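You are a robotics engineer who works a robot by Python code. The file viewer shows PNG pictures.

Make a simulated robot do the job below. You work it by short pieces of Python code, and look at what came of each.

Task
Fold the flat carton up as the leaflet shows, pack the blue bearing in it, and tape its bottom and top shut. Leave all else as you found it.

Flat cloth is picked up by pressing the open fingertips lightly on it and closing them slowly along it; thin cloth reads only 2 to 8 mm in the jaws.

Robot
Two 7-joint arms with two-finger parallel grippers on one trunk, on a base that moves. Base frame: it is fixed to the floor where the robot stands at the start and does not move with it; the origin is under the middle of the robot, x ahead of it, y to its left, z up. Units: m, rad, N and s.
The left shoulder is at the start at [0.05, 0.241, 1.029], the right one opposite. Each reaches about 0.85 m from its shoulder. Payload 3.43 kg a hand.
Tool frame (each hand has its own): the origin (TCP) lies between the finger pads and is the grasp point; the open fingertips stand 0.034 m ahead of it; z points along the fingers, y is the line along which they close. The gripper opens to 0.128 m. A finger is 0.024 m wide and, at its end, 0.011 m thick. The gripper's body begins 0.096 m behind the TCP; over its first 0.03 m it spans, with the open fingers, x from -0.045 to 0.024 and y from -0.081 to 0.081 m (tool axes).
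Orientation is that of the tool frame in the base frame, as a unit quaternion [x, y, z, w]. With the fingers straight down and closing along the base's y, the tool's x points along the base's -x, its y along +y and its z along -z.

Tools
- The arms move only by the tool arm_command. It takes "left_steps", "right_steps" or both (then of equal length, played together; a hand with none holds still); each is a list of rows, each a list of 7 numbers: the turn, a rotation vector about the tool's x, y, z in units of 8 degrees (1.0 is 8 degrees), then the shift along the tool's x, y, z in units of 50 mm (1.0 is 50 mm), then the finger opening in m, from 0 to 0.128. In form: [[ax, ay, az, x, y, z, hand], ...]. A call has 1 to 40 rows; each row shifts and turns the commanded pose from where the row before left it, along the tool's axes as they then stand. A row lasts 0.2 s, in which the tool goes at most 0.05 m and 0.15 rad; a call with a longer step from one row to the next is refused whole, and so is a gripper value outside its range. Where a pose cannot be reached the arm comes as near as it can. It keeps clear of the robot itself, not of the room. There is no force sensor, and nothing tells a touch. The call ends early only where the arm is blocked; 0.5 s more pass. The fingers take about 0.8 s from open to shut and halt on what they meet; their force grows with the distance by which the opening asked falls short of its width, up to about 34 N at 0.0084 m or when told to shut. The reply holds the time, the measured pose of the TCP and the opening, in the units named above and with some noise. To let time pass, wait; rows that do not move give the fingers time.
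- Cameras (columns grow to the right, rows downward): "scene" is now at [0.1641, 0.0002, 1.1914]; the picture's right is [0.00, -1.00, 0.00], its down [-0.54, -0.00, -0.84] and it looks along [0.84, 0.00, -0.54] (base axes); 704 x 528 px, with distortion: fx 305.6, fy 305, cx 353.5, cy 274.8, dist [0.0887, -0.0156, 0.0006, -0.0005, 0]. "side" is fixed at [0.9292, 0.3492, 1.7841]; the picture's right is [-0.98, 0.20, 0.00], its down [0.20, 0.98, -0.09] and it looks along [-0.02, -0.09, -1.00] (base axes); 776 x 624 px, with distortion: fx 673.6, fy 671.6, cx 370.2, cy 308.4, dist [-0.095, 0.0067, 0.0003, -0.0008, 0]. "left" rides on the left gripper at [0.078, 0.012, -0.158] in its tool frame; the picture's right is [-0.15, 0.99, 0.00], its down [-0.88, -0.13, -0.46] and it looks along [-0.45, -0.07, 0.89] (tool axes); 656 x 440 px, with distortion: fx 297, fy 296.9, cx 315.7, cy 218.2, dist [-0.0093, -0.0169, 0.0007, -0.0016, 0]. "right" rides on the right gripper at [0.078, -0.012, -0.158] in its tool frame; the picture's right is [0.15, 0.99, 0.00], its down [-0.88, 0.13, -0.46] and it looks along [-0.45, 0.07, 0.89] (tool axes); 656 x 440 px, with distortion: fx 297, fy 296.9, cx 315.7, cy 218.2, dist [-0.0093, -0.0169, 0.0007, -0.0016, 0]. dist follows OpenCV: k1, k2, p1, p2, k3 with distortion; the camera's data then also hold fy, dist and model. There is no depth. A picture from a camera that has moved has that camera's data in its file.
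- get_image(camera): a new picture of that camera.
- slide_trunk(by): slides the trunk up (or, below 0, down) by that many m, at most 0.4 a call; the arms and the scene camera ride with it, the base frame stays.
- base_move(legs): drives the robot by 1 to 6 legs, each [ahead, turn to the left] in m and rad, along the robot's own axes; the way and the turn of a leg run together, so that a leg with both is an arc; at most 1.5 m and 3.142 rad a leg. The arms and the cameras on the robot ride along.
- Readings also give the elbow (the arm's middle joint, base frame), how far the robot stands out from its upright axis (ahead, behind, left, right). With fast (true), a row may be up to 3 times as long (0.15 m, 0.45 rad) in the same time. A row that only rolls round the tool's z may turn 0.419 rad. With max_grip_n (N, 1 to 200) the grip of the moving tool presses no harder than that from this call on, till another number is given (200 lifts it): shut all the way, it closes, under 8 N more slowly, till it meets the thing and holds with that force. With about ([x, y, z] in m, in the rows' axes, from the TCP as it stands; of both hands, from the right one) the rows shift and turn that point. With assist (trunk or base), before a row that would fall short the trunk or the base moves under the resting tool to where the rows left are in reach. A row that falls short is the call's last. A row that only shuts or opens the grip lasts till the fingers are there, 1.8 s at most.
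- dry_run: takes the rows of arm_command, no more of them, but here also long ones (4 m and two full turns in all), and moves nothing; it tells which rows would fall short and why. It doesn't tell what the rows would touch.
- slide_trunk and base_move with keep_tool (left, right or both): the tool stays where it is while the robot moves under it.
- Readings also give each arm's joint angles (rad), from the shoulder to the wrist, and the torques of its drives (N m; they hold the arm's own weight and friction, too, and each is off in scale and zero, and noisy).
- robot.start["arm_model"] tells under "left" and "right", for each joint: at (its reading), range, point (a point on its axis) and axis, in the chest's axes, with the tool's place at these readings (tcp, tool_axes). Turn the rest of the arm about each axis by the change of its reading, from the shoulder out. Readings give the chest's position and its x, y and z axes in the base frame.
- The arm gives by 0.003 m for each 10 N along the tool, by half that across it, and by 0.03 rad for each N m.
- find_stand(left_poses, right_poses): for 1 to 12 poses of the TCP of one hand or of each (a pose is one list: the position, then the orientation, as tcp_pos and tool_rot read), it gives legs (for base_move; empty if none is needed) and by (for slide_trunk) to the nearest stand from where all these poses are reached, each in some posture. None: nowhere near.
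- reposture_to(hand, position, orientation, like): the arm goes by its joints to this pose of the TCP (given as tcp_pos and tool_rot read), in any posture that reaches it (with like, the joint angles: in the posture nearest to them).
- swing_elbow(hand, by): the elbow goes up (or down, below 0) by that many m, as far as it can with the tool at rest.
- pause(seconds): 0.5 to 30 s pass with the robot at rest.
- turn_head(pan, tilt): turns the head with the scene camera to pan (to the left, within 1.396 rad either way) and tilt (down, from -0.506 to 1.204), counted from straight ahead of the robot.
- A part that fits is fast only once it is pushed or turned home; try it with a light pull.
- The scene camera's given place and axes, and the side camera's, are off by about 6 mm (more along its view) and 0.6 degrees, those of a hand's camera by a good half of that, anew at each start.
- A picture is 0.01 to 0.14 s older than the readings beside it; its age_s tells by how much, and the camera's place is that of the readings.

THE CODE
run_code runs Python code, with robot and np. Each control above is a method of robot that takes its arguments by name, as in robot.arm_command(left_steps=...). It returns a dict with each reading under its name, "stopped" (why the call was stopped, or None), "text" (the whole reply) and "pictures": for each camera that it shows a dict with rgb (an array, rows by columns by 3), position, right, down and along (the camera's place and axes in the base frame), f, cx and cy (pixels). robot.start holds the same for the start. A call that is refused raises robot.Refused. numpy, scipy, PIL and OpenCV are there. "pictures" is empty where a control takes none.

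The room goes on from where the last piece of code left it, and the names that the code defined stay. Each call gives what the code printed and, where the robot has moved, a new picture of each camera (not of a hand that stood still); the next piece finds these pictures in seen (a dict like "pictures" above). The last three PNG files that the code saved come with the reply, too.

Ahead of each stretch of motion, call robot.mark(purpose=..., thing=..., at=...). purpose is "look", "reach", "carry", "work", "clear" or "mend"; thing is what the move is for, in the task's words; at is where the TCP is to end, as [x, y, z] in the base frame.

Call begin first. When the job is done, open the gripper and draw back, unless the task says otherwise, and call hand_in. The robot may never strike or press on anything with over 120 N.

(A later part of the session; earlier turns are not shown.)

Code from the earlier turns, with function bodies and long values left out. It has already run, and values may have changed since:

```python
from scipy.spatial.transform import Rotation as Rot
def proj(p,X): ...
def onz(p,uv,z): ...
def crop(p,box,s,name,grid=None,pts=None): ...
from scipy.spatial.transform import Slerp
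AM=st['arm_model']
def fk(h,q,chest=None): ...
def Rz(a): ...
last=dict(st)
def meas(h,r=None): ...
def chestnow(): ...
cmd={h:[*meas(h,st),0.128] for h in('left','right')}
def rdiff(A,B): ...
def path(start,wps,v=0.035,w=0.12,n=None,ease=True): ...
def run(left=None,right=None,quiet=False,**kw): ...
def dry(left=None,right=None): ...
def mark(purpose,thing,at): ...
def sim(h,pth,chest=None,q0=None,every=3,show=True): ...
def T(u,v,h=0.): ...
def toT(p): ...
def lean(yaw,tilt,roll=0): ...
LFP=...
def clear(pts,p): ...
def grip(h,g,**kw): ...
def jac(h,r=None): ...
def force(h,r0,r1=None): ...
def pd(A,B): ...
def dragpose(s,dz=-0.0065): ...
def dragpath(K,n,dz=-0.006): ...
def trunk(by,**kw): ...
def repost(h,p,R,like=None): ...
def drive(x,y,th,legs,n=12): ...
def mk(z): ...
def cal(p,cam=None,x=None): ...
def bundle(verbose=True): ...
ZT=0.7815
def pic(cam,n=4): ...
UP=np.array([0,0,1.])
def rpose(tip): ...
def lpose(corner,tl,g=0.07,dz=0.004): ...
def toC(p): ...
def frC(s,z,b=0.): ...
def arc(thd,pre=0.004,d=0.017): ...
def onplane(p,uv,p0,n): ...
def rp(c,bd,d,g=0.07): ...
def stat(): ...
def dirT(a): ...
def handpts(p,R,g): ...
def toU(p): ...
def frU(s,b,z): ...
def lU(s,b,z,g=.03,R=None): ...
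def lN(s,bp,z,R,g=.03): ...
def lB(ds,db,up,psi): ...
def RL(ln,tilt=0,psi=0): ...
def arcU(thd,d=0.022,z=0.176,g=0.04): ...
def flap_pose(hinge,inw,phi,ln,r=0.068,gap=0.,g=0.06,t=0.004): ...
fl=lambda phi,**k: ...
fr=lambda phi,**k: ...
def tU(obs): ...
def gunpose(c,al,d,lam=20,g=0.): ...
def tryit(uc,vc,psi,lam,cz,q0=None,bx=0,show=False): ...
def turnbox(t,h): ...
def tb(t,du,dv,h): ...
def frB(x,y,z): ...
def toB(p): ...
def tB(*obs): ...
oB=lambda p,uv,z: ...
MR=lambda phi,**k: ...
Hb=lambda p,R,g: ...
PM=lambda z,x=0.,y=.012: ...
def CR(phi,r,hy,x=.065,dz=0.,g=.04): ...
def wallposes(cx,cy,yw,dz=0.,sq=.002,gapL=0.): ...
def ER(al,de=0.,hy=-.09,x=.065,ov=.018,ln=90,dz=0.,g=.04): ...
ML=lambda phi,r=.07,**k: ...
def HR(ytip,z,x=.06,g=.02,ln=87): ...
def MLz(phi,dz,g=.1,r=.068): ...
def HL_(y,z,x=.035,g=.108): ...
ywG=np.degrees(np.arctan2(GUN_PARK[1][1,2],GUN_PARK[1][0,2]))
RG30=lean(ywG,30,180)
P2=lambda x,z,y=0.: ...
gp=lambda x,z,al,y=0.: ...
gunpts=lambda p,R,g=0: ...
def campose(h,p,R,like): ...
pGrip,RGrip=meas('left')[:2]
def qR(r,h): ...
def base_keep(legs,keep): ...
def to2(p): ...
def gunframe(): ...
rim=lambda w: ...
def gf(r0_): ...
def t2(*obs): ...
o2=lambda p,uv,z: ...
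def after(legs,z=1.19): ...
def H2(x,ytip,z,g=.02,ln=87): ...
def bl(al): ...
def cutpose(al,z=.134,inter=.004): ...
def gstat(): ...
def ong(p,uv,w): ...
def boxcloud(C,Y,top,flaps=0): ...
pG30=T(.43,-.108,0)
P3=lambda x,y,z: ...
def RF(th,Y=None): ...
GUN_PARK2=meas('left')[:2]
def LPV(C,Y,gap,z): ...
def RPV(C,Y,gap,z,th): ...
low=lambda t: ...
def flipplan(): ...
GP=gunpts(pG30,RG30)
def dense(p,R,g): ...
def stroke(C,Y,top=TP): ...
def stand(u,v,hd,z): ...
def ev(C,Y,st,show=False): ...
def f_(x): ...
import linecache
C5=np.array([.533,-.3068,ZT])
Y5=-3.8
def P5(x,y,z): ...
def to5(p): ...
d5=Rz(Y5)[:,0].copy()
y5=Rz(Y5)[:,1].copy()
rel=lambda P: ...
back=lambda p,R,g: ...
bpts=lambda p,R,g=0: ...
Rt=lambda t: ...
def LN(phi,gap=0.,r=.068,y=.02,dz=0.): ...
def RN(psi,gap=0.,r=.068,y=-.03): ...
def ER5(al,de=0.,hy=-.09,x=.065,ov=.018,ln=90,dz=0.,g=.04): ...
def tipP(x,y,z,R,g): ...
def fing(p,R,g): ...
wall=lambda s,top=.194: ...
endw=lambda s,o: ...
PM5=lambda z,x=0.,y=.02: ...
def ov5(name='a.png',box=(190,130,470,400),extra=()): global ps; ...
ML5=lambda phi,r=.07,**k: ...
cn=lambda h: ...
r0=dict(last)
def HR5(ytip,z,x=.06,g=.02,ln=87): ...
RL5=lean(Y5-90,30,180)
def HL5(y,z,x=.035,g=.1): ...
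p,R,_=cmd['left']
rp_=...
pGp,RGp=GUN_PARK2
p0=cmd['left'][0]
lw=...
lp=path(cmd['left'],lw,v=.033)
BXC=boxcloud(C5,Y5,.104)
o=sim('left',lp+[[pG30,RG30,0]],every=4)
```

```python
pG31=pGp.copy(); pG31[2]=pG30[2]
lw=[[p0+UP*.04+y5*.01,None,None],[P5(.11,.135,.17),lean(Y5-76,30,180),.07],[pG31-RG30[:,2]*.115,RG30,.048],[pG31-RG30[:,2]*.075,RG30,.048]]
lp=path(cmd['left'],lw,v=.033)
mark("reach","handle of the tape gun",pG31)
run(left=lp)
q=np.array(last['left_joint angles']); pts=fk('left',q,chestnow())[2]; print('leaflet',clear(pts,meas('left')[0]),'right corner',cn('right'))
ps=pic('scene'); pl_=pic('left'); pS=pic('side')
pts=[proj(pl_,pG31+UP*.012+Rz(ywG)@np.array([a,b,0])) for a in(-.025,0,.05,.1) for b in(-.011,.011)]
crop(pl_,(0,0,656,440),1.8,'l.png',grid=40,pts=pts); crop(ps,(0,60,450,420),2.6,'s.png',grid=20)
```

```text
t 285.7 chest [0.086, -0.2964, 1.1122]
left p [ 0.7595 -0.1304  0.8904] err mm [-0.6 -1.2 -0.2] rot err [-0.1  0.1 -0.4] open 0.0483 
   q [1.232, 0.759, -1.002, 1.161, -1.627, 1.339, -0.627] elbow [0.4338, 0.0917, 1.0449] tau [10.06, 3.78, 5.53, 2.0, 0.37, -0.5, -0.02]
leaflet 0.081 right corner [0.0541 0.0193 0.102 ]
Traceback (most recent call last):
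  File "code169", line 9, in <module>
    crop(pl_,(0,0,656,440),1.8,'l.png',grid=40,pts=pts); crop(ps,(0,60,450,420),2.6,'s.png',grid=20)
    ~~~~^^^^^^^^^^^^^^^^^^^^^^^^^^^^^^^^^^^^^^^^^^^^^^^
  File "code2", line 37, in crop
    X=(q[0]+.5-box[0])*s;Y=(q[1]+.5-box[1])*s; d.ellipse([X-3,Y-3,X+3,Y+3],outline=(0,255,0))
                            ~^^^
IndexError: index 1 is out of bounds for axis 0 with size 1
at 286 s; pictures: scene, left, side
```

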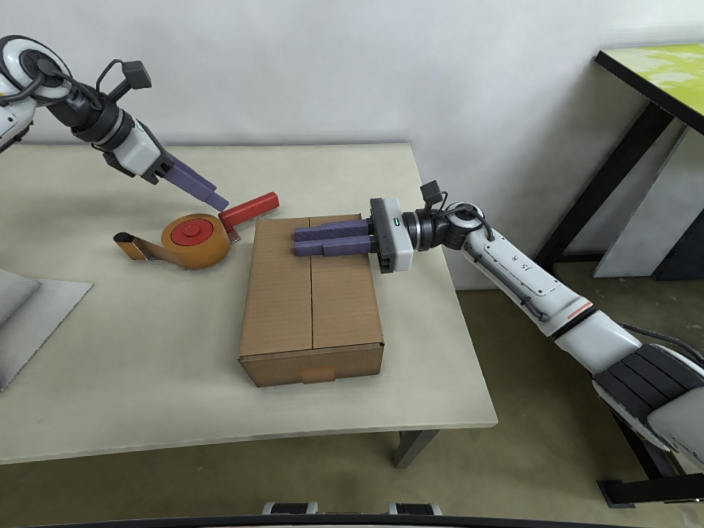

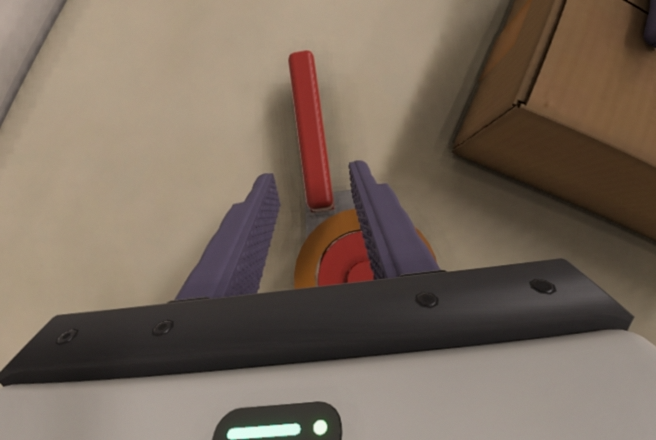

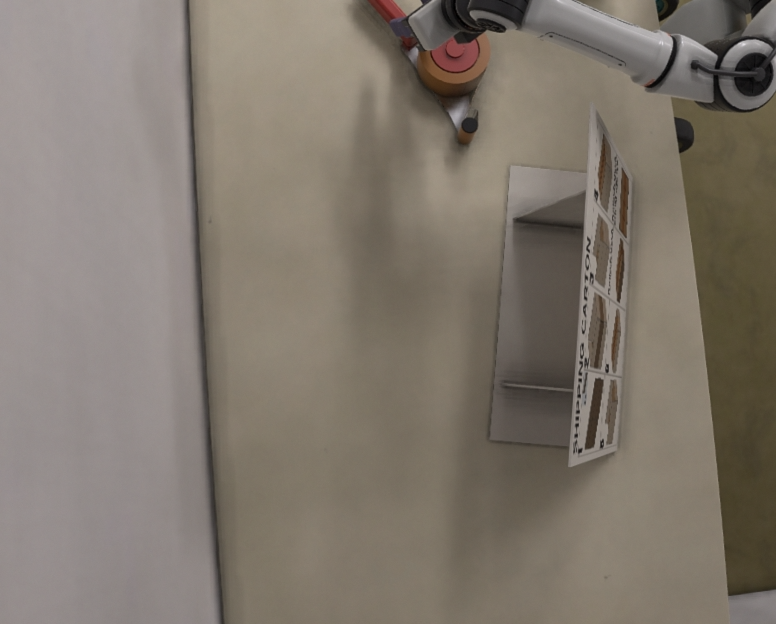

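```python
pts=proj(pl_,np.array([pG31+UP*.012+Rz(ywG)@np.array([a,b,0]) for a in(-.025,0,.05,.1) for b in(-.011,.011)]))
crop(pl_,(200,20,560,300),3,'l.png',grid=20,pts=pts); crop(ps,(90,170,300,290),5,'s.png',grid=20); crop(pS,(400,40,520,160),8,'d.png',grid=20,pts=proj(pS,gunpts(pG31,RG30)[:16]))
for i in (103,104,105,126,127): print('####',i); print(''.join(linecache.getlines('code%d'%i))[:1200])
```

```text
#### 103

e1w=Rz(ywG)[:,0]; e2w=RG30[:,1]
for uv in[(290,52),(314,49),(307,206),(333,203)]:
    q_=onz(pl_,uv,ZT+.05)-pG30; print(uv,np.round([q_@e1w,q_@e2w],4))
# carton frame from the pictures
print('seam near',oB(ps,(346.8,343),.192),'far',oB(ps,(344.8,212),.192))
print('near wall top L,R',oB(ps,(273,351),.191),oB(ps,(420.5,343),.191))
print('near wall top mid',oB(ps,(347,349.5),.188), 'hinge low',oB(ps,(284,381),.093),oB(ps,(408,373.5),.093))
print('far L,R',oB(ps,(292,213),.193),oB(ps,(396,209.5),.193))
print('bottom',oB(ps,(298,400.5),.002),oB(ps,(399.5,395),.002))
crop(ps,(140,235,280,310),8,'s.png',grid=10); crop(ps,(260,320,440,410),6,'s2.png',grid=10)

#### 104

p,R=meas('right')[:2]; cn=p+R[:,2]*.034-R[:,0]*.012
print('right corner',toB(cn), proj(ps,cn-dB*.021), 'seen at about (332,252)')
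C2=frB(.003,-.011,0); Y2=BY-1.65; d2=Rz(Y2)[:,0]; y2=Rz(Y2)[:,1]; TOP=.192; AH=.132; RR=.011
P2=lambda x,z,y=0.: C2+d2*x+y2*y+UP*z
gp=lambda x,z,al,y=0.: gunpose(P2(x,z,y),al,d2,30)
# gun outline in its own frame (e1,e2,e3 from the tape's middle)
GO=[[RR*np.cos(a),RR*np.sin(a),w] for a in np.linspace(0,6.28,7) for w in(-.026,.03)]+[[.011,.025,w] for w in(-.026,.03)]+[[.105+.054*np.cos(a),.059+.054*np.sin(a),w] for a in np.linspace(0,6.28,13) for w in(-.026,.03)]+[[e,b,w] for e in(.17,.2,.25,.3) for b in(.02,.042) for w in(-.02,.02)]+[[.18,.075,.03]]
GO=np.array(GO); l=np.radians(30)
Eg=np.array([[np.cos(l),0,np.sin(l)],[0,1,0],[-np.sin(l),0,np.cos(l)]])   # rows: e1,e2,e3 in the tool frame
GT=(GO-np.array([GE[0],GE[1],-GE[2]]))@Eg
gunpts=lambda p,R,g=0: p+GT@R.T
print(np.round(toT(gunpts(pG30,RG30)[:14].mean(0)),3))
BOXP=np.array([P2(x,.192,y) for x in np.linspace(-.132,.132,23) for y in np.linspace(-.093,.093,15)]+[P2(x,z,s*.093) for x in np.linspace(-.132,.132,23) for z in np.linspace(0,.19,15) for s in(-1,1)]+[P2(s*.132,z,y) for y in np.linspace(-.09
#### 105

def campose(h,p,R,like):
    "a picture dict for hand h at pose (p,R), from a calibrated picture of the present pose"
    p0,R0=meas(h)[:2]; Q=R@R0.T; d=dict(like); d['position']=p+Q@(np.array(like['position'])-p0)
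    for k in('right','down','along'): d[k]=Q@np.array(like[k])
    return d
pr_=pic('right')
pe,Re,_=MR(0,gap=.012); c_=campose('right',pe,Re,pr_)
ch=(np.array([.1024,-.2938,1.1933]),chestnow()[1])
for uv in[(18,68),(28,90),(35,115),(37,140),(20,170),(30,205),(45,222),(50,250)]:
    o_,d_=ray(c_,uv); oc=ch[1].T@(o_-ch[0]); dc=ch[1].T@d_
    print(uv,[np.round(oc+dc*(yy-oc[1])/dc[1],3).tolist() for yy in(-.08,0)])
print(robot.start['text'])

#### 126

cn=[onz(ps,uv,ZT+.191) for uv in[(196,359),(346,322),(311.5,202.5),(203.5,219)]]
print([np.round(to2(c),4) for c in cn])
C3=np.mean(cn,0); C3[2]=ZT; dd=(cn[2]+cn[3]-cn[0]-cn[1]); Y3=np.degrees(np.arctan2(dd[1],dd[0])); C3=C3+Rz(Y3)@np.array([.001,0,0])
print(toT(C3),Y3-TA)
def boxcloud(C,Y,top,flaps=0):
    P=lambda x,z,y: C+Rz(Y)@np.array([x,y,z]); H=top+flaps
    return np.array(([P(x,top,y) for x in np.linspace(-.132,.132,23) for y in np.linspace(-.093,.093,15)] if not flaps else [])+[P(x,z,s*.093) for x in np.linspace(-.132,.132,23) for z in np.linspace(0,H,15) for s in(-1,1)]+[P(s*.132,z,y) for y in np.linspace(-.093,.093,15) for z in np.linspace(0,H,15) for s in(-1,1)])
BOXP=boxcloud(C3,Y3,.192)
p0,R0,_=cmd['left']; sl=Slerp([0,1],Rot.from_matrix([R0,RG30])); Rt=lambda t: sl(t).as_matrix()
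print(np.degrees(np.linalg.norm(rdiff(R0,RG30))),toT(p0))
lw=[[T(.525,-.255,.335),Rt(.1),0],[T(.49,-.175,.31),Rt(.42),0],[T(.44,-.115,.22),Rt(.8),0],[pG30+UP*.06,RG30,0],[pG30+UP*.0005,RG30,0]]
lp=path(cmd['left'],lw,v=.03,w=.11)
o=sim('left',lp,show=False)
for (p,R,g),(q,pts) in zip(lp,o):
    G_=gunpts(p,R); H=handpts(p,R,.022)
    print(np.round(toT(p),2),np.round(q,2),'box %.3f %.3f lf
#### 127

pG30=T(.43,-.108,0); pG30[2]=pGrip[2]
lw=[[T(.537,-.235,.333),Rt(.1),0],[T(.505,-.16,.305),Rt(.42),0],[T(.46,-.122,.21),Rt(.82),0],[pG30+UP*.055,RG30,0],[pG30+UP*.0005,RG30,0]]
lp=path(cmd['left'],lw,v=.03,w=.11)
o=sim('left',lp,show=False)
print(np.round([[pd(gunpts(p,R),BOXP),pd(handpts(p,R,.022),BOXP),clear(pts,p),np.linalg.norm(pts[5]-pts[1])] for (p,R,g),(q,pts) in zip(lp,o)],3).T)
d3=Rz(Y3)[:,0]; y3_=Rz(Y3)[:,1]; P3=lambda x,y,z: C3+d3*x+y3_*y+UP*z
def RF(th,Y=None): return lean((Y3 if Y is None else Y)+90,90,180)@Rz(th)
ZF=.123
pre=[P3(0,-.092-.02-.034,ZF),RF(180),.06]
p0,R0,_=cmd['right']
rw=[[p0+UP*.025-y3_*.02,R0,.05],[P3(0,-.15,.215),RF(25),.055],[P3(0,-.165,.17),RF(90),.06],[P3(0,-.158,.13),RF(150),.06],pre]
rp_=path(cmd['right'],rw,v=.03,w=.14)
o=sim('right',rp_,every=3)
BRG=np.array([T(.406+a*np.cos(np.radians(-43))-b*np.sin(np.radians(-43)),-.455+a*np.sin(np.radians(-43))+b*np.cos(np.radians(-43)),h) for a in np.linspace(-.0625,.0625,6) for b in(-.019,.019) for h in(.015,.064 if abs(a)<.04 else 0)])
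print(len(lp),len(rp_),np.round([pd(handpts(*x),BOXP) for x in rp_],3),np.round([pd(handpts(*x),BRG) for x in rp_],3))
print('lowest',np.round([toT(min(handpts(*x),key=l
at 286 s; pictures: l.png, s.png, d.png
```

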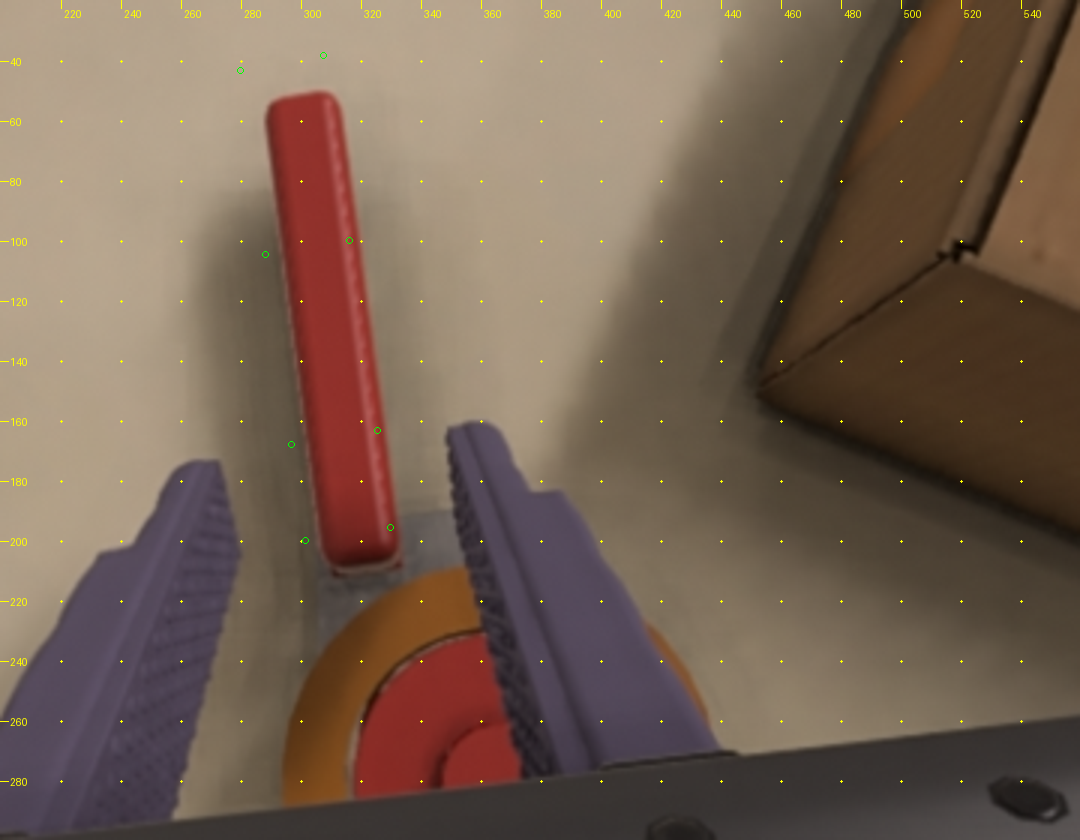

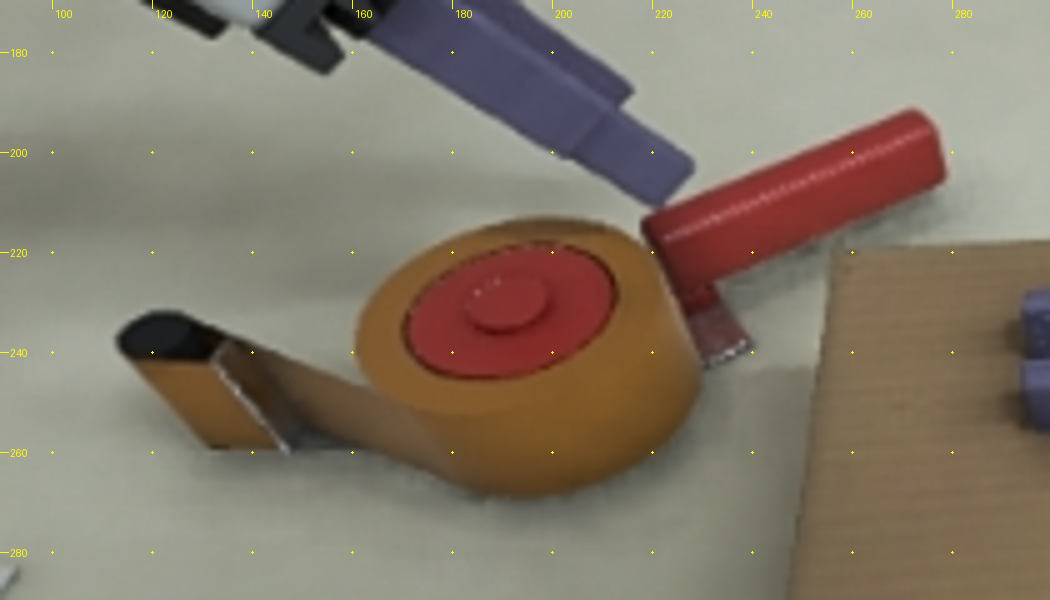

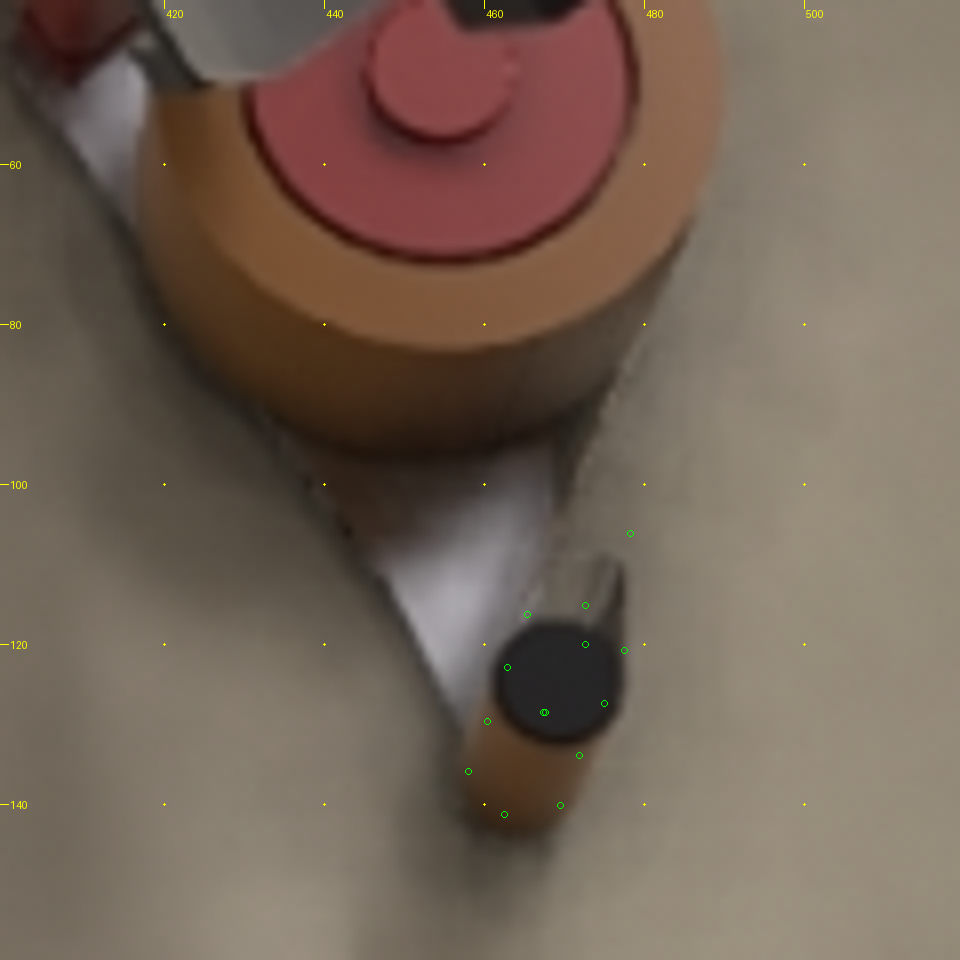

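```python
e1w=Rz(ywG)[:,0]; e2w=RG30[:,1]
cOld=campose('left',pG31-RG30[:,2]*.07,RG30,pl_)
for uo,un in zip([(290,52),(314,49),(307,206),(333,203)],[(288.5,53),(313,50),(306.5,208),(333,204.5)]):
    a=onz(cOld,uo,ZT+.05)-pG31; b=onz(pl_,un,ZT+.05)-pG31; print(np.round([a@e1w,a@e2w],4),np.round([b@e1w,b@e2w],4))
print(pG31,pGrip)
# refit the closed carton's frame
ps=pic('scene',5); pr_=pic('right',3)
crop(ps,(225,200,400,400),5,'s.png',grid=10,pts=proj(ps,np.array([P5(x,y,.103) for x in(-.128,.128) for y in(-.09,0,.09)]+[P5(-.132,y,.004) for y in(-.092,.092)])))
```

```text
[ 0.0941 -0.0061] [ 0.0946 -0.0057]
[0.0932 0.013 ] [0.0934 0.0141]
[-0.0287 -0.0086] [-0.0314 -0.0084]
[-0.0291  0.0114] [-0.0316  0.0124]
[ 0.7776 -0.1623  0.8256] [ 0.7577 -0.1398  0.8256]
at 286 s; pictures: s.png
```

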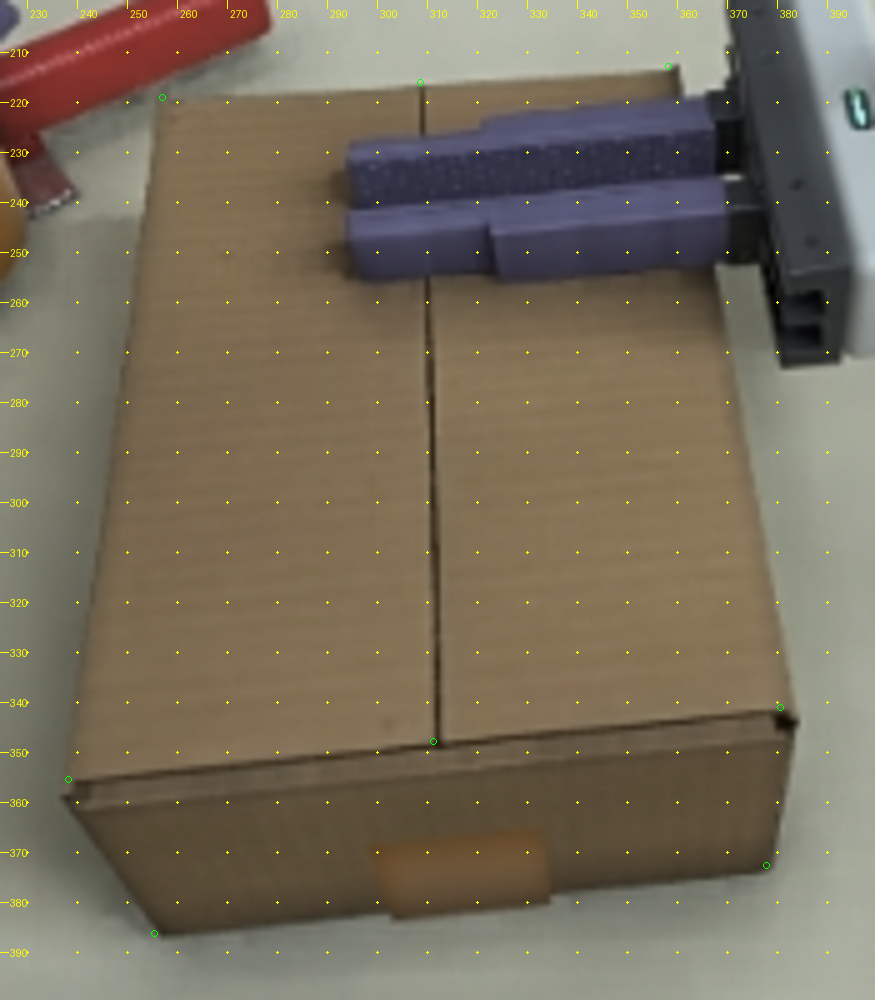

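```python
pG32=pG31+e2w*.002-e1w*.001
C2=P5(0,-.001,0); Y2=Y5; d2=d5; y2=y5; TOP=.103
pS_,RS,_=gp(-.132-.012-.014,TOP-.056,86); print(toT(pS_),np.degrees(np.linalg.norm(rdiff(RG30,RS))))
sl=Slerp([0,1],Rot.from_matrix([RG30,RS])); Rt=lambda t: sl(t).as_matrix()
lw=[[pG32+UP*.05,RG30,0],[T(.385,-.105,.18),Rt(.1),0],[T(.315,-.14,.285),Rt(.36),0],[T(.225,-.2,.345),Rt(.64),0],[T(.11,-.262,.352),Rt(.87),0],[pS_+UP*.075+d5*.002,RS,0],[pS_,RS,0]]
lpC=path([pG32,RG30,0],lw,v=.033,w=.11)
o=sim('left',[[pG32,RG30,0]]+lpC,show=False)[1:]; ch=chestnow(); HRp=fing(*cmd['right'])
def armlow(pts):
    S=np.vstack([np.linspace(pts[3],pts[5],12)]); S=np.array([toT(x) for x in S]); m=S[:,0]>-.05
    return S[m,2].min() if m.any() else 9
for (p,R,g),(q,pts) in zip(lpC,o):
    G_=gunpts(p,R); H=fing(p,R,.022); Gc=(np.vstack([G_,H])-ch[0])@ch[1]; Gg=(G_-ch[0])@ch[1]
    print(np.round(toT(p),2),np.round(q,2),'box %.3f %.3f lf %.3f %.2f rh %.2f xmin %.3f %.3f low %.3f arm %.2f'%(pd(G_,BXC),pd(H,BXC),clear(pts,p),pd(G_,LFP),pd(G_,HRp),Gg[:,0].min(),Gc[:,0].min(),H[:,2].min()-ZT,armlow(pts)))
print(np.round(toT(o[-1][1][3]),3),np.round(toT(o[-1][1][5]),3))
```

```text
[ 0.0282 -0.2819  0.2437] 93.28355110214424
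[ 0.43 -0.11  0.06] [ 1.18  0.65 -1.04  1.05 -1.67  1.23 -0.65] box 0.079 0.069 lf 0.098 0.19 rh 0.17 xmin 0.525 0.522 low 0.019 arm 0.24
[ 0.43 -0.11  0.08] [ 1.22  0.66 -1.03  1.07 -1.67  1.28 -0.62] box 0.079 0.091 lf 0.098 0.18 rh 0.16 xmin 0.525 0.522 low 0.047 arm 0.25
[ 0.42 -0.11  0.12] [ 1.25  0.69 -1.    1.11 -1.63  1.32 -0.62] box 0.077 0.090 lf 0.094 0.16 rh 0.17 xmin 0.521 0.517 low 0.078 arm 0.26
[ 0.41 -0.11  0.15] [ 1.25  0.76 -0.96  1.21 -1.57  1.34 -0.59] box 0.070 0.085 lf 0.090 0.14 rh 0.16 xmin 0.506 0.500 low 0.108 arm 0.27
[ 0.39 -0.1   0.17] [ 1.24  0.83 -0.91  1.31 -1.51  1.35 -0.56] box 0.069 0.080 lf 0.093 0.12 rh 0.15 xmin 0.487 0.480 low 0.138 arm 0.27
[ 0.37 -0.11  0.2 ] [ 1.21  0.89 -0.85  1.38 -1.42  1.34 -0.56] box 0.079 0.088 lf 0.098 0.11 rh 0.15 xmin 0.473 0.462 low 0.167 arm 0.27
[ 0.36 -0.12  0.23] [ 1.18  0.94 -0.79  1.46 -1.33  1.31 -0.55] box 0.098 0.105 lf 0.105 0.10 rh 0.14 xmin 0.458 0.445 low 0.197 arm 0.27
[ 0.34 -0.13  0.26] [ 1.14  0.98 -0.73  1.53 -1.24  1.27 -0.55] box 0.115 0.130 lf 0.114 0.10 rh 0.15 xmin 0.443 0.427 low 0.226 arm 0.27
[ 0.32 -0.14  0.28] [ 1.08  1.02 -0.67  1.61 -1.15  1.21 -0.55] box 0.123 0.151 lf 0.122 0.11 rh 0.16 xmin 0.427 0.409 low 0.251 arm 0.26
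[ 0.3  -0.15  0.3 ] [ 1.    1.06 -0.6   1.69 -1.06  1.13 -0.57] box 0.125 0.170 lf 0.127 0.13 rh 0.16 xmin 0.411 0.392 low 0.273 arm 0.26
[ 0.28 -0.16  0.32] [ 0.92  1.08 -0.53  1.78 -0.97  1.04 -0.59] box 0.121 0.190 lf 0.133 0.15 rh 0.17 xmin 0.395 0.374 low 0.292 arm 0.25
[ 0.26 -0.18  0.33] [ 0.82  1.1  -0.46  1.87 -0.89  0.94 -0.62] box 0.108 0.209 lf 0.139 0.17 rh 0.16 xmin 0.377 0.355 low 0.296 arm 0.24
[ 0.23 -0.2   0.34] [ 0.69  1.1  -0.37  1.96 -0.81  0.85 -0.68] box 0.084 0.218 lf 0.146 0.20 rh 0.14 xmin 0.358 0.336 low 0.294 arm 0.24
[ 0.21 -0.21  0.35] [ 0.55  1.08 -0.28  2.07 -0.76  0.76 -0.74] box 0.056 0.204 lf 0.157 0.24 rh 0.11 xmin 0.337 0.315 low 0.287 arm 0.22
[ 0.18 -0.23  0.35] [ 0.41  1.04 -0.21  2.17 -0.73  0.67 -0.8 ] box 0.038 0.190 lf 0.175 0.27 rh 0.09 xmin 0.312 0.291 low 0.277 arm 0.22
[ 0.15 -0.25  0.35] [ 0.29  0.97 -0.16  2.28 -0.73  0.61 -0.86] box 0.036 0.178 lf 0.193 0.31 rh 0.09 xmin 0.286 0.267 low 0.254 arm 0.20
[ 0.12 -0.26  0.35] [ 0.18  0.89 -0.12  2.36 -0.73  0.57 -0.93] box 0.036 0.166 lf 0.209 0.34 rh 0.10 xmin 0.259 0.242 low 0.231 arm 0.19
[ 0.08 -0.27  0.35] [ 0.04  0.8  -0.1   2.45 -0.74  0.56 -1.02] box 0.033 0.150 lf 0.228 0.37 rh 0.13 xmin 0.228 0.213 low 0.207 arm 0.19
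[ 0.05 -0.28  0.34] [-0.1   0.68 -0.12  2.48 -0.71  0.64 -1.2 ] box 0.024 0.125 lf 0.246 0.40 rh 0.14 xmin 0.194 0.181 low 0.176 arm 0.18
[ 0.03 -0.28  0.32] [-0.22  0.59 -0.14  2.48 -0.7   0.72 -1.35] box 0.018 0.098 lf 0.263 0.42 rh 0.14 xmin 0.179 0.168 low 0.142 arm 0.16
[ 0.03 -0.28  0.29] [-0.3   0.56 -0.14  2.45 -0.7   0.78 -1.43] box 0.016 0.072 lf 0.264 0.42 rh 0.14 xmin 0.178 0.167 low 0.115 arm 0.15
[ 0.03 -0.28  0.26] [-0.36  0.52 -0.16  2.37 -0.7   0.88 -1.53] box 0.016 0.044 lf 0.258 0.42 rh 0.15 xmin 0.177 0.167 low 0.083 arm 0.13
[ 0.03 -0.28  0.24] [-0.37  0.5  -0.16  2.33 -0.69  0.92 -1.57] box 0.016 0.032 lf 0.255 0.42 rh 0.15 xmin 0.177 0.166 low 0.068 arm 0.12
[-0.252  0.061  0.069] [ 0.009 -0.078  0.126]
at 286 s; pictures: none, as the robot has not moved
```

```python
A_=gp(-.135,.148,64); B_=gp(-.162,.105,75); S_=gp(-.157,TOP-.056,86)
sl=Slerp([0,1],Rot.from_matrix([RG30,A_[1]])); Rt=lambda t: sl(t).as_matrix(); print(toT(A_[0]),np.degrees(np.linalg.norm(rdiff(RG30,A_[1]))))
lw=[[pG32+UP*.05,RG30,0],[T(.385,-.105,.18),Rt(.1),0],[T(.315,-.14,.28),Rt(.38),0],[T(.225,-.205,.335),Rt(.7),0],A_,B_,S_]
lpC=path([pG32,RG30,0],lw,v=.033,w=.11)
o=sim('left',[[pG32,RG30,0]]+lpC,show=False)[1:]
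for (p,R,g),(q,pts) in list(zip(lpC,o))[6:]:
    G_=gunpts(p,R); H=fing(p,R,.022); Gc=(np.vstack([G_,H])-ch[0])@ch[1]; Gg=(G_-ch[0])@ch[1]
    print(np.round(toT(p),2),np.round(q,2),'box %.3f %.3f lf %.3f %.2f rh %.2f xmin %.3f %.3f low %.3f arm %.2f'%(pd(G_,BXC),pd(H,BXC),clear(pts,p),pd(G_,LFP),pd(G_,HRp),Gg[:,0].min(),Gc[:,0].min(),H[:,2].min()-ZT,armlow(pts)))
ST=[gp(-.132,TOP-.056,89),gp(-.13,.092,88),gp(-.108,.11,69),gp(-.07,.108,53),gp(0,.108,50),gp(.122,.109,43),gp(.142,.105,39),gp(.136,.045,35),gp(.15,.045,61),gp(.176,.056,56)]
dry(left=[[pG32,RG30,0]]+lpC+ST)
print(AM['left']['range'])
```

```text
[ 0.126  -0.2765  0.3369] 90.1413322473747
[ 0.36 -0.11  0.22] [ 1.2   0.92 -0.81  1.42 -1.35  1.34 -0.48] box 0.093 0.099 lf 0.103 0.10 rh 0.14 xmin 0.458 0.451 low 0.186 arm 0.27
[ 0.34 -0.12  0.25] [ 1.16  0.96 -0.76  1.5  -1.26  1.29 -0.45] box 0.112 0.121 lf 0.110 0.10 rh 0.14 xmin 0.442 0.433 low 0.213 arm 0.27
[ 0.33 -0.13  0.27] [ 1.1   1.   -0.7   1.58 -1.17  1.23 -0.42] box 0.123 0.138 lf 0.117 0.11 rh 0.15 xmin 0.426 0.416 low 0.236 arm 0.26
[ 0.31 -0.14  0.29] [ 1.03  1.05 -0.64  1.66 -1.09  1.15 -0.41] box 0.126 0.153 lf 0.121 0.12 rh 0.16 xmin 0.409 0.398 low 0.255 arm 0.26
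[ 0.29 -0.16  0.3 ] [ 0.95  1.08 -0.58  1.75 -1.    1.05 -0.4 ] box 0.121 0.169 lf 0.126 0.14 rh 0.16 xmin 0.393 0.381 low 0.269 arm 0.25
[ 0.27 -0.17  0.32] [ 0.86  1.11 -0.52  1.83 -0.92  0.95 -0.41] box 0.109 0.186 lf 0.132 0.17 rh 0.15 xmin 0.376 0.363 low 0.271 arm 0.25
[ 0.25 -0.19  0.33] [ 0.75  1.13 -0.45  1.93 -0.85  0.83 -0.44] box 0.087 0.200 lf 0.139 0.20 rh 0.14 xmin 0.359 0.345 low 0.269 arm 0.25
[ 0.23 -0.2   0.33] [ 0.61  1.13 -0.37  2.02 -0.78  0.72 -0.48] box 0.059 0.188 lf 0.147 0.23 rh 0.13 xmin 0.341 0.326 low 0.264 arm 0.24
[ 0.21 -0.22  0.34] [ 0.47  1.09 -0.29  2.11 -0.73  0.62 -0.54] box 0.035 0.168 lf 0.160 0.27 rh 0.11 xmin 0.322 0.308 low 0.250 arm 0.23
[ 0.19 -0.24  0.34] [ 0.35  1.02 -0.25  2.2  -0.73  0.53 -0.6 ] box 0.031 0.148 lf 0.177 0.31 rh 0.10 xmin 0.304 0.289 low 0.235 arm 0.21
[ 0.17 -0.26  0.34] [ 0.26  0.92 -0.24  2.28 -0.74  0.45 -0.66] box 0.030 0.132 lf 0.193 0.35 rh 0.12 xmin 0.284 0.269 low 0.219 arm 0.18
[ 0.15 -0.27  0.34] [ 0.16  0.81 -0.24  2.34 -0.75  0.41 -0.74] box 0.032 0.113 lf 0.208 0.39 rh 0.13 xmin 0.263 0.248 low 0.194 arm 0.17
[ 0.12 -0.28  0.34] [ 0.04  0.7  -0.22  2.4  -0.75  0.43 -0.84] box 0.034 0.098 lf 0.227 0.41 rh 0.13 xmin 0.240 0.226 low 0.173 arm 0.15
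[ 0.09 -0.28  0.32] [-0.09  0.63 -0.17  2.44 -0.77  0.52 -0.97] box 0.022 0.089 lf 0.245 0.42 rh 0.14 xmin 0.217 0.202 low 0.156 arm 0.16
[ 0.06 -0.28  0.3 ] [-0.22  0.56 -0.14  2.45 -0.77  0.65 -1.13] box 0.020 0.073 lf 0.258 0.42 rh 0.15 xmin 0.198 0.183 low 0.132 arm 0.16
[ 0.05 -0.28  0.28] [-0.31  0.5  -0.13  2.42 -0.76  0.79 -1.3 ] box 0.020 0.056 lf 0.261 0.42 rh 0.15 xmin 0.186 0.172 low 0.106 arm 0.15
[ 0.03 -0.28  0.26] [-0.37  0.45 -0.12  2.36 -0.76  0.91 -1.45] box 0.018 0.040 lf 0.257 0.42 rh 0.15 xmin 0.180 0.168 low 0.080 arm 0.12
[ 0.03 -0.28  0.24] [-0.38  0.44 -0.13  2.33 -0.76  0.96 -1.5 ] box 0.015 0.032 lf 0.255 0.42 rh 0.15 xmin 0.178 0.167 low 0.068 arm 0.11
dry 35 rows: every row is in reach
[[-1.15192, 2.96706], [-0.40143, 2.56563], [-2.56563, 2.56563], [0.03491, 2.51327], [-2.86234, 2.86234], [-2.00713, 2.00713], [-3.00197, 3.00197]]
at 286 s; pictures: scene, side
```

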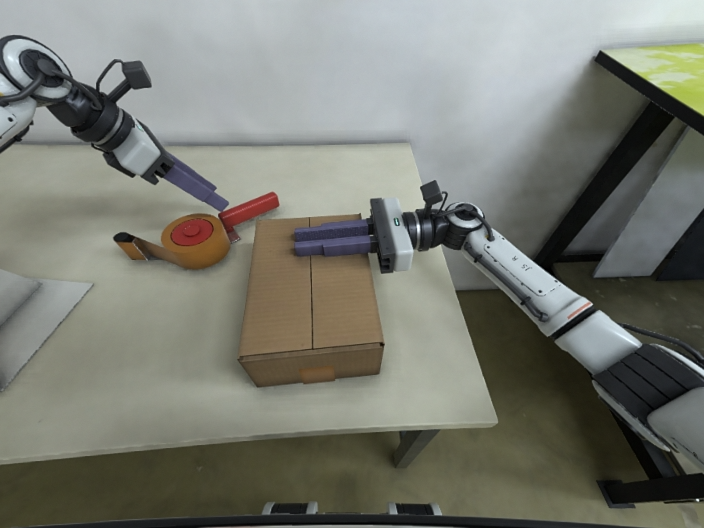

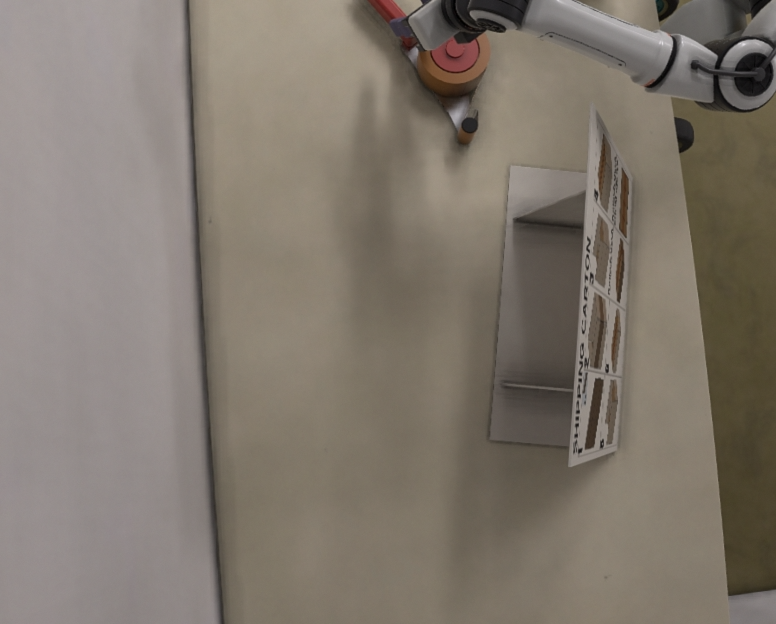

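```python
run(left=path(cmd['left'],[[pG32,RG30,.04]],v=.025),quiet=True)
grip('left',0.)
print(meas('left')[0]-pG32); assert .019<last['left_opening']<.024
pGrip2,RGrip2=meas('left')
A_=gp(-.135,.156,64); B_=gp(-.167,.108,75); S_=gp(-.158,TOP-.056,86)
lw=[[pG32+UP*.05,RG30,0],[T(.385,-.105,.18),Rt(.1),0],[T(.315,-.14,.28),Rt(.38),0],[T(.225,-.205,.34),Rt(.7),0],A_]
lp=path(cmd['left'],lw,v=.033,w=.11)
mark("carry","tape gun, to the near end wall of the carton",S_[0])
run(left=lp)
print('right corner',cn('right')); gstat()
ps=pic('scene'); pr_=pic('right')
G_=gunpts(*meas('left')[:2])
crop(ps,(150,100,480,450),3,'s.png',grid=20,pts=proj(ps,G_[:16])); crop(pr_,(0,0,400,300),2.8,'r.png',grid=40,pts=proj(pr_,G_))
```

```text
t 288.7 chest [0.0857, -0.2964, 1.1123]
left p [ 0.7766 -0.1644  0.8245] err mm [ 1.2 -2.  -1.1] rot err [ 0.   0.1 -0.1] open 0.0218 
   q [1.168, 0.634, -1.04, 1.021, -1.674, 1.213, -0.672] elbow [0.4427, 0.0603, 1.0168] tau [10.55, 3.02, 4.95, 1.32, 0.37, -0.38, -0.17]
[ 0.0012 -0.002  -0.0011]
t 293.0 chest [0.0851, -0.2955, 1.1087]
left p [ 0.4598 -0.2906  1.1237] err mm [ 3.2 -0.9 -2.7] rot err [ 0.1 -0.  -0.4] open 0.0218 
   q [0.122, 0.761, -0.258, 2.384, -0.661, 0.375, -0.857] elbow [0.2601, 0.1336, 0.8844] tau [5.2, 4.69, 3.97, 3.7, 0.93, -0.32, 0.1]
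right corner [0.0542 0.0199 0.1021]
roller [-0.1317  0.0001  0.1533] al 64.0 blade [-0.1494  0.0002  0.1741] tau [5.2, 4.69, 3.97, 3.7, 0.93, -0.32, 0.1]
at 293 s; pictures: scene, left, side, s.png, r.png
```

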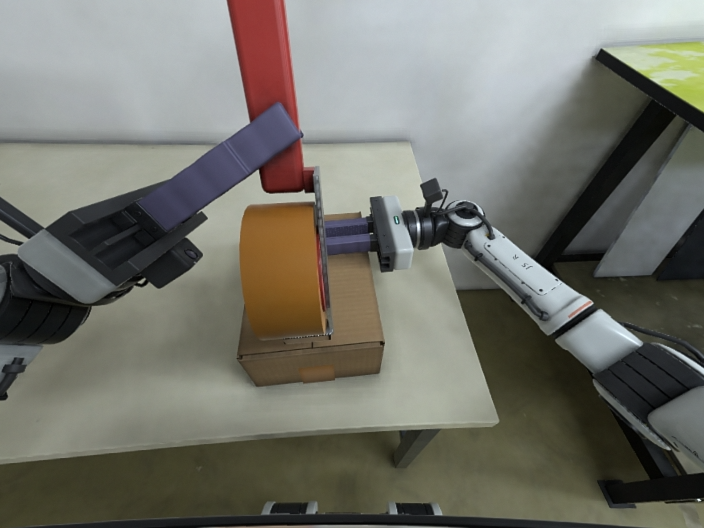

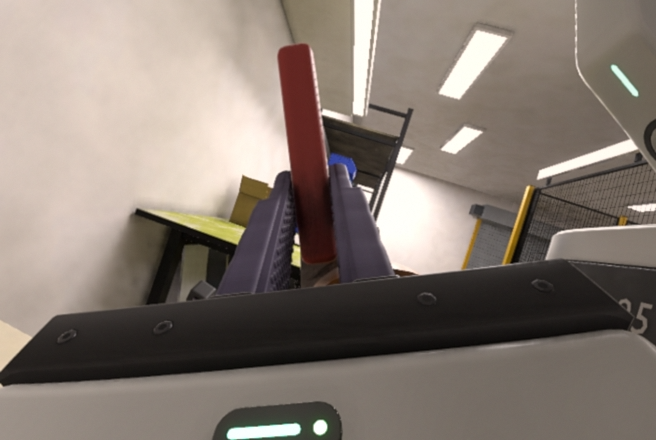

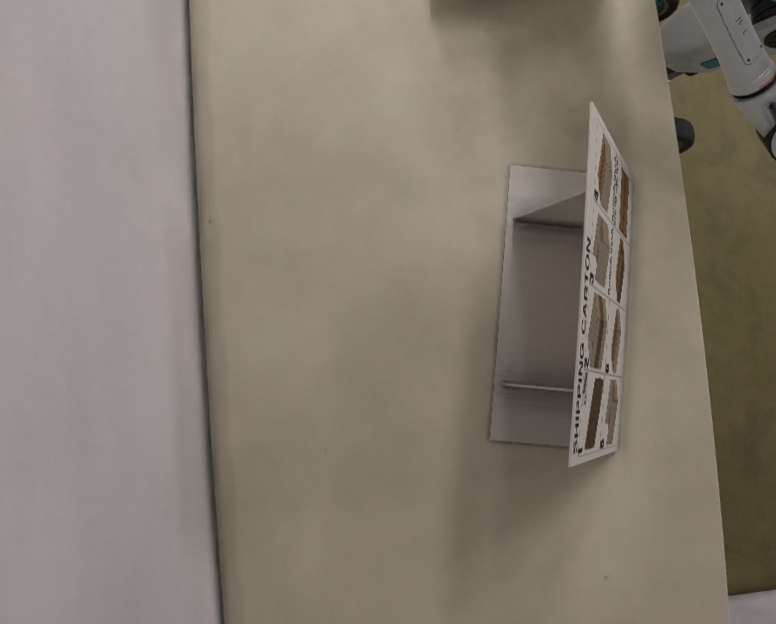

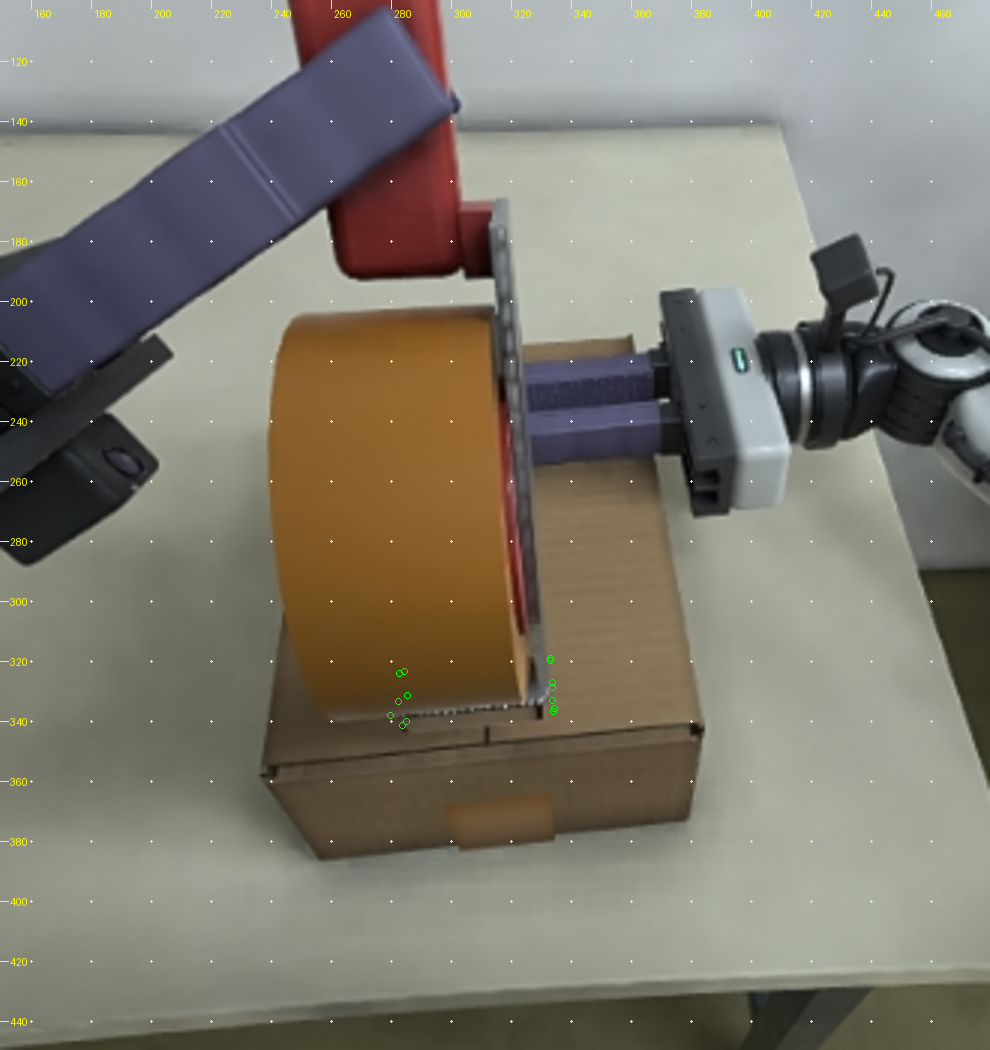

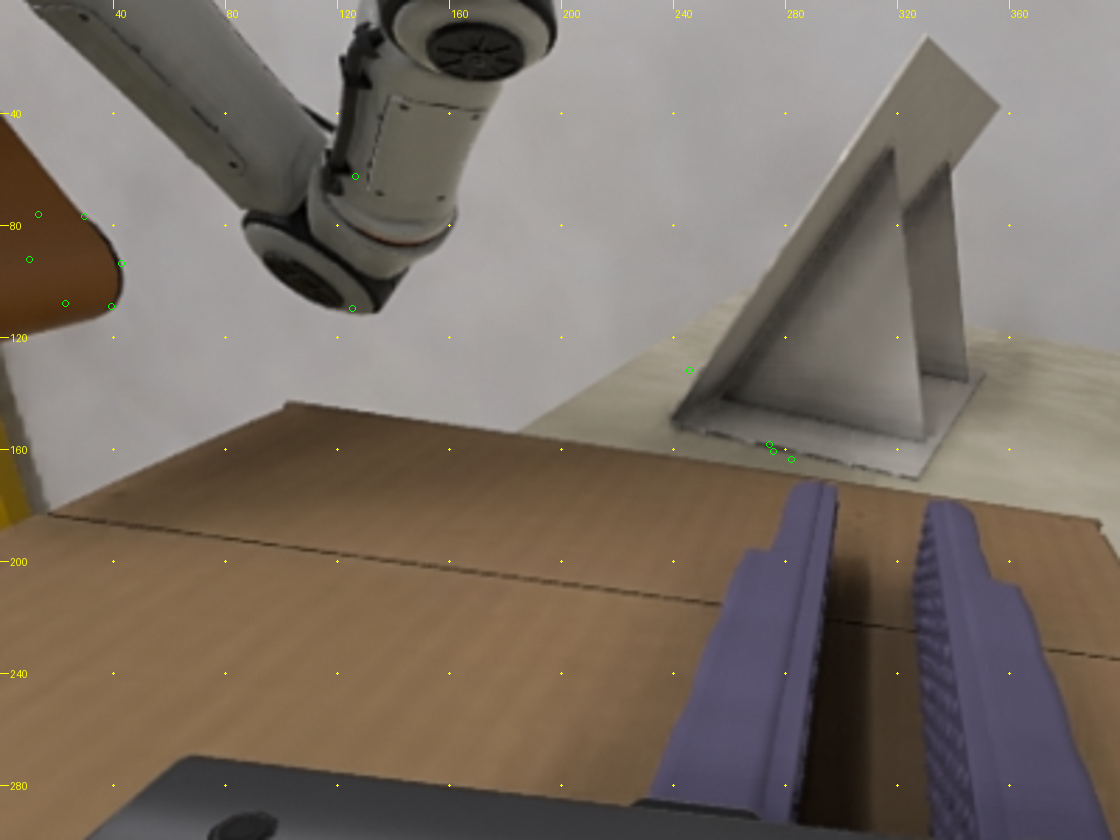

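```python
S_=gp(-.158,TOP-.054,86)
lp=path(cmd['left'],[B_,S_],v=.028,w=.1)
print([round(float(pd(gunpts(*x),BXC)),3) for x in lp])
run(left=lp); gstat(); rg=dict(last)
q=np.array(last['left_joint angles']); pts=fk('left',q,chestnow())[2]; print('arm low',armlow(pts))
ps=pic('scene'); G_=gunpts(*meas('left')[:2])
crop(ps,(100,150,480,528),2.7,'s.png',grid=20,pts=proj(ps,G_[:16]))
```

```text
[0.039, 0.03, 0.026, 0.025, 0.023, 0.019, 0.016]
t 295.4 chest [0.085, -0.2955, 1.1086]
left p [ 0.3586 -0.2832  1.0255] err mm [-0.3  0.  -1.7] rot err [-0.1  0.2 -0.3] open 0.0218 
   q [-0.372, 0.468, -0.14, 2.342, -0.733, 0.932, -1.51] elbow [0.1202, 0.083, 0.8406] tau [1.72, 2.98, 1.34, 5.6, 2.06, -0.03, 0.03]
roller [-0.1592 -0.0005  0.0473] al 85.8 blade [-0.1833 -0.0003  0.0601] tau [1.72, 2.98, 1.34, 5.6, 2.06, -0.03, 0.03]
arm low 0.11527482071249084
at 295 s; pictures: scene, left, side, s.png
```

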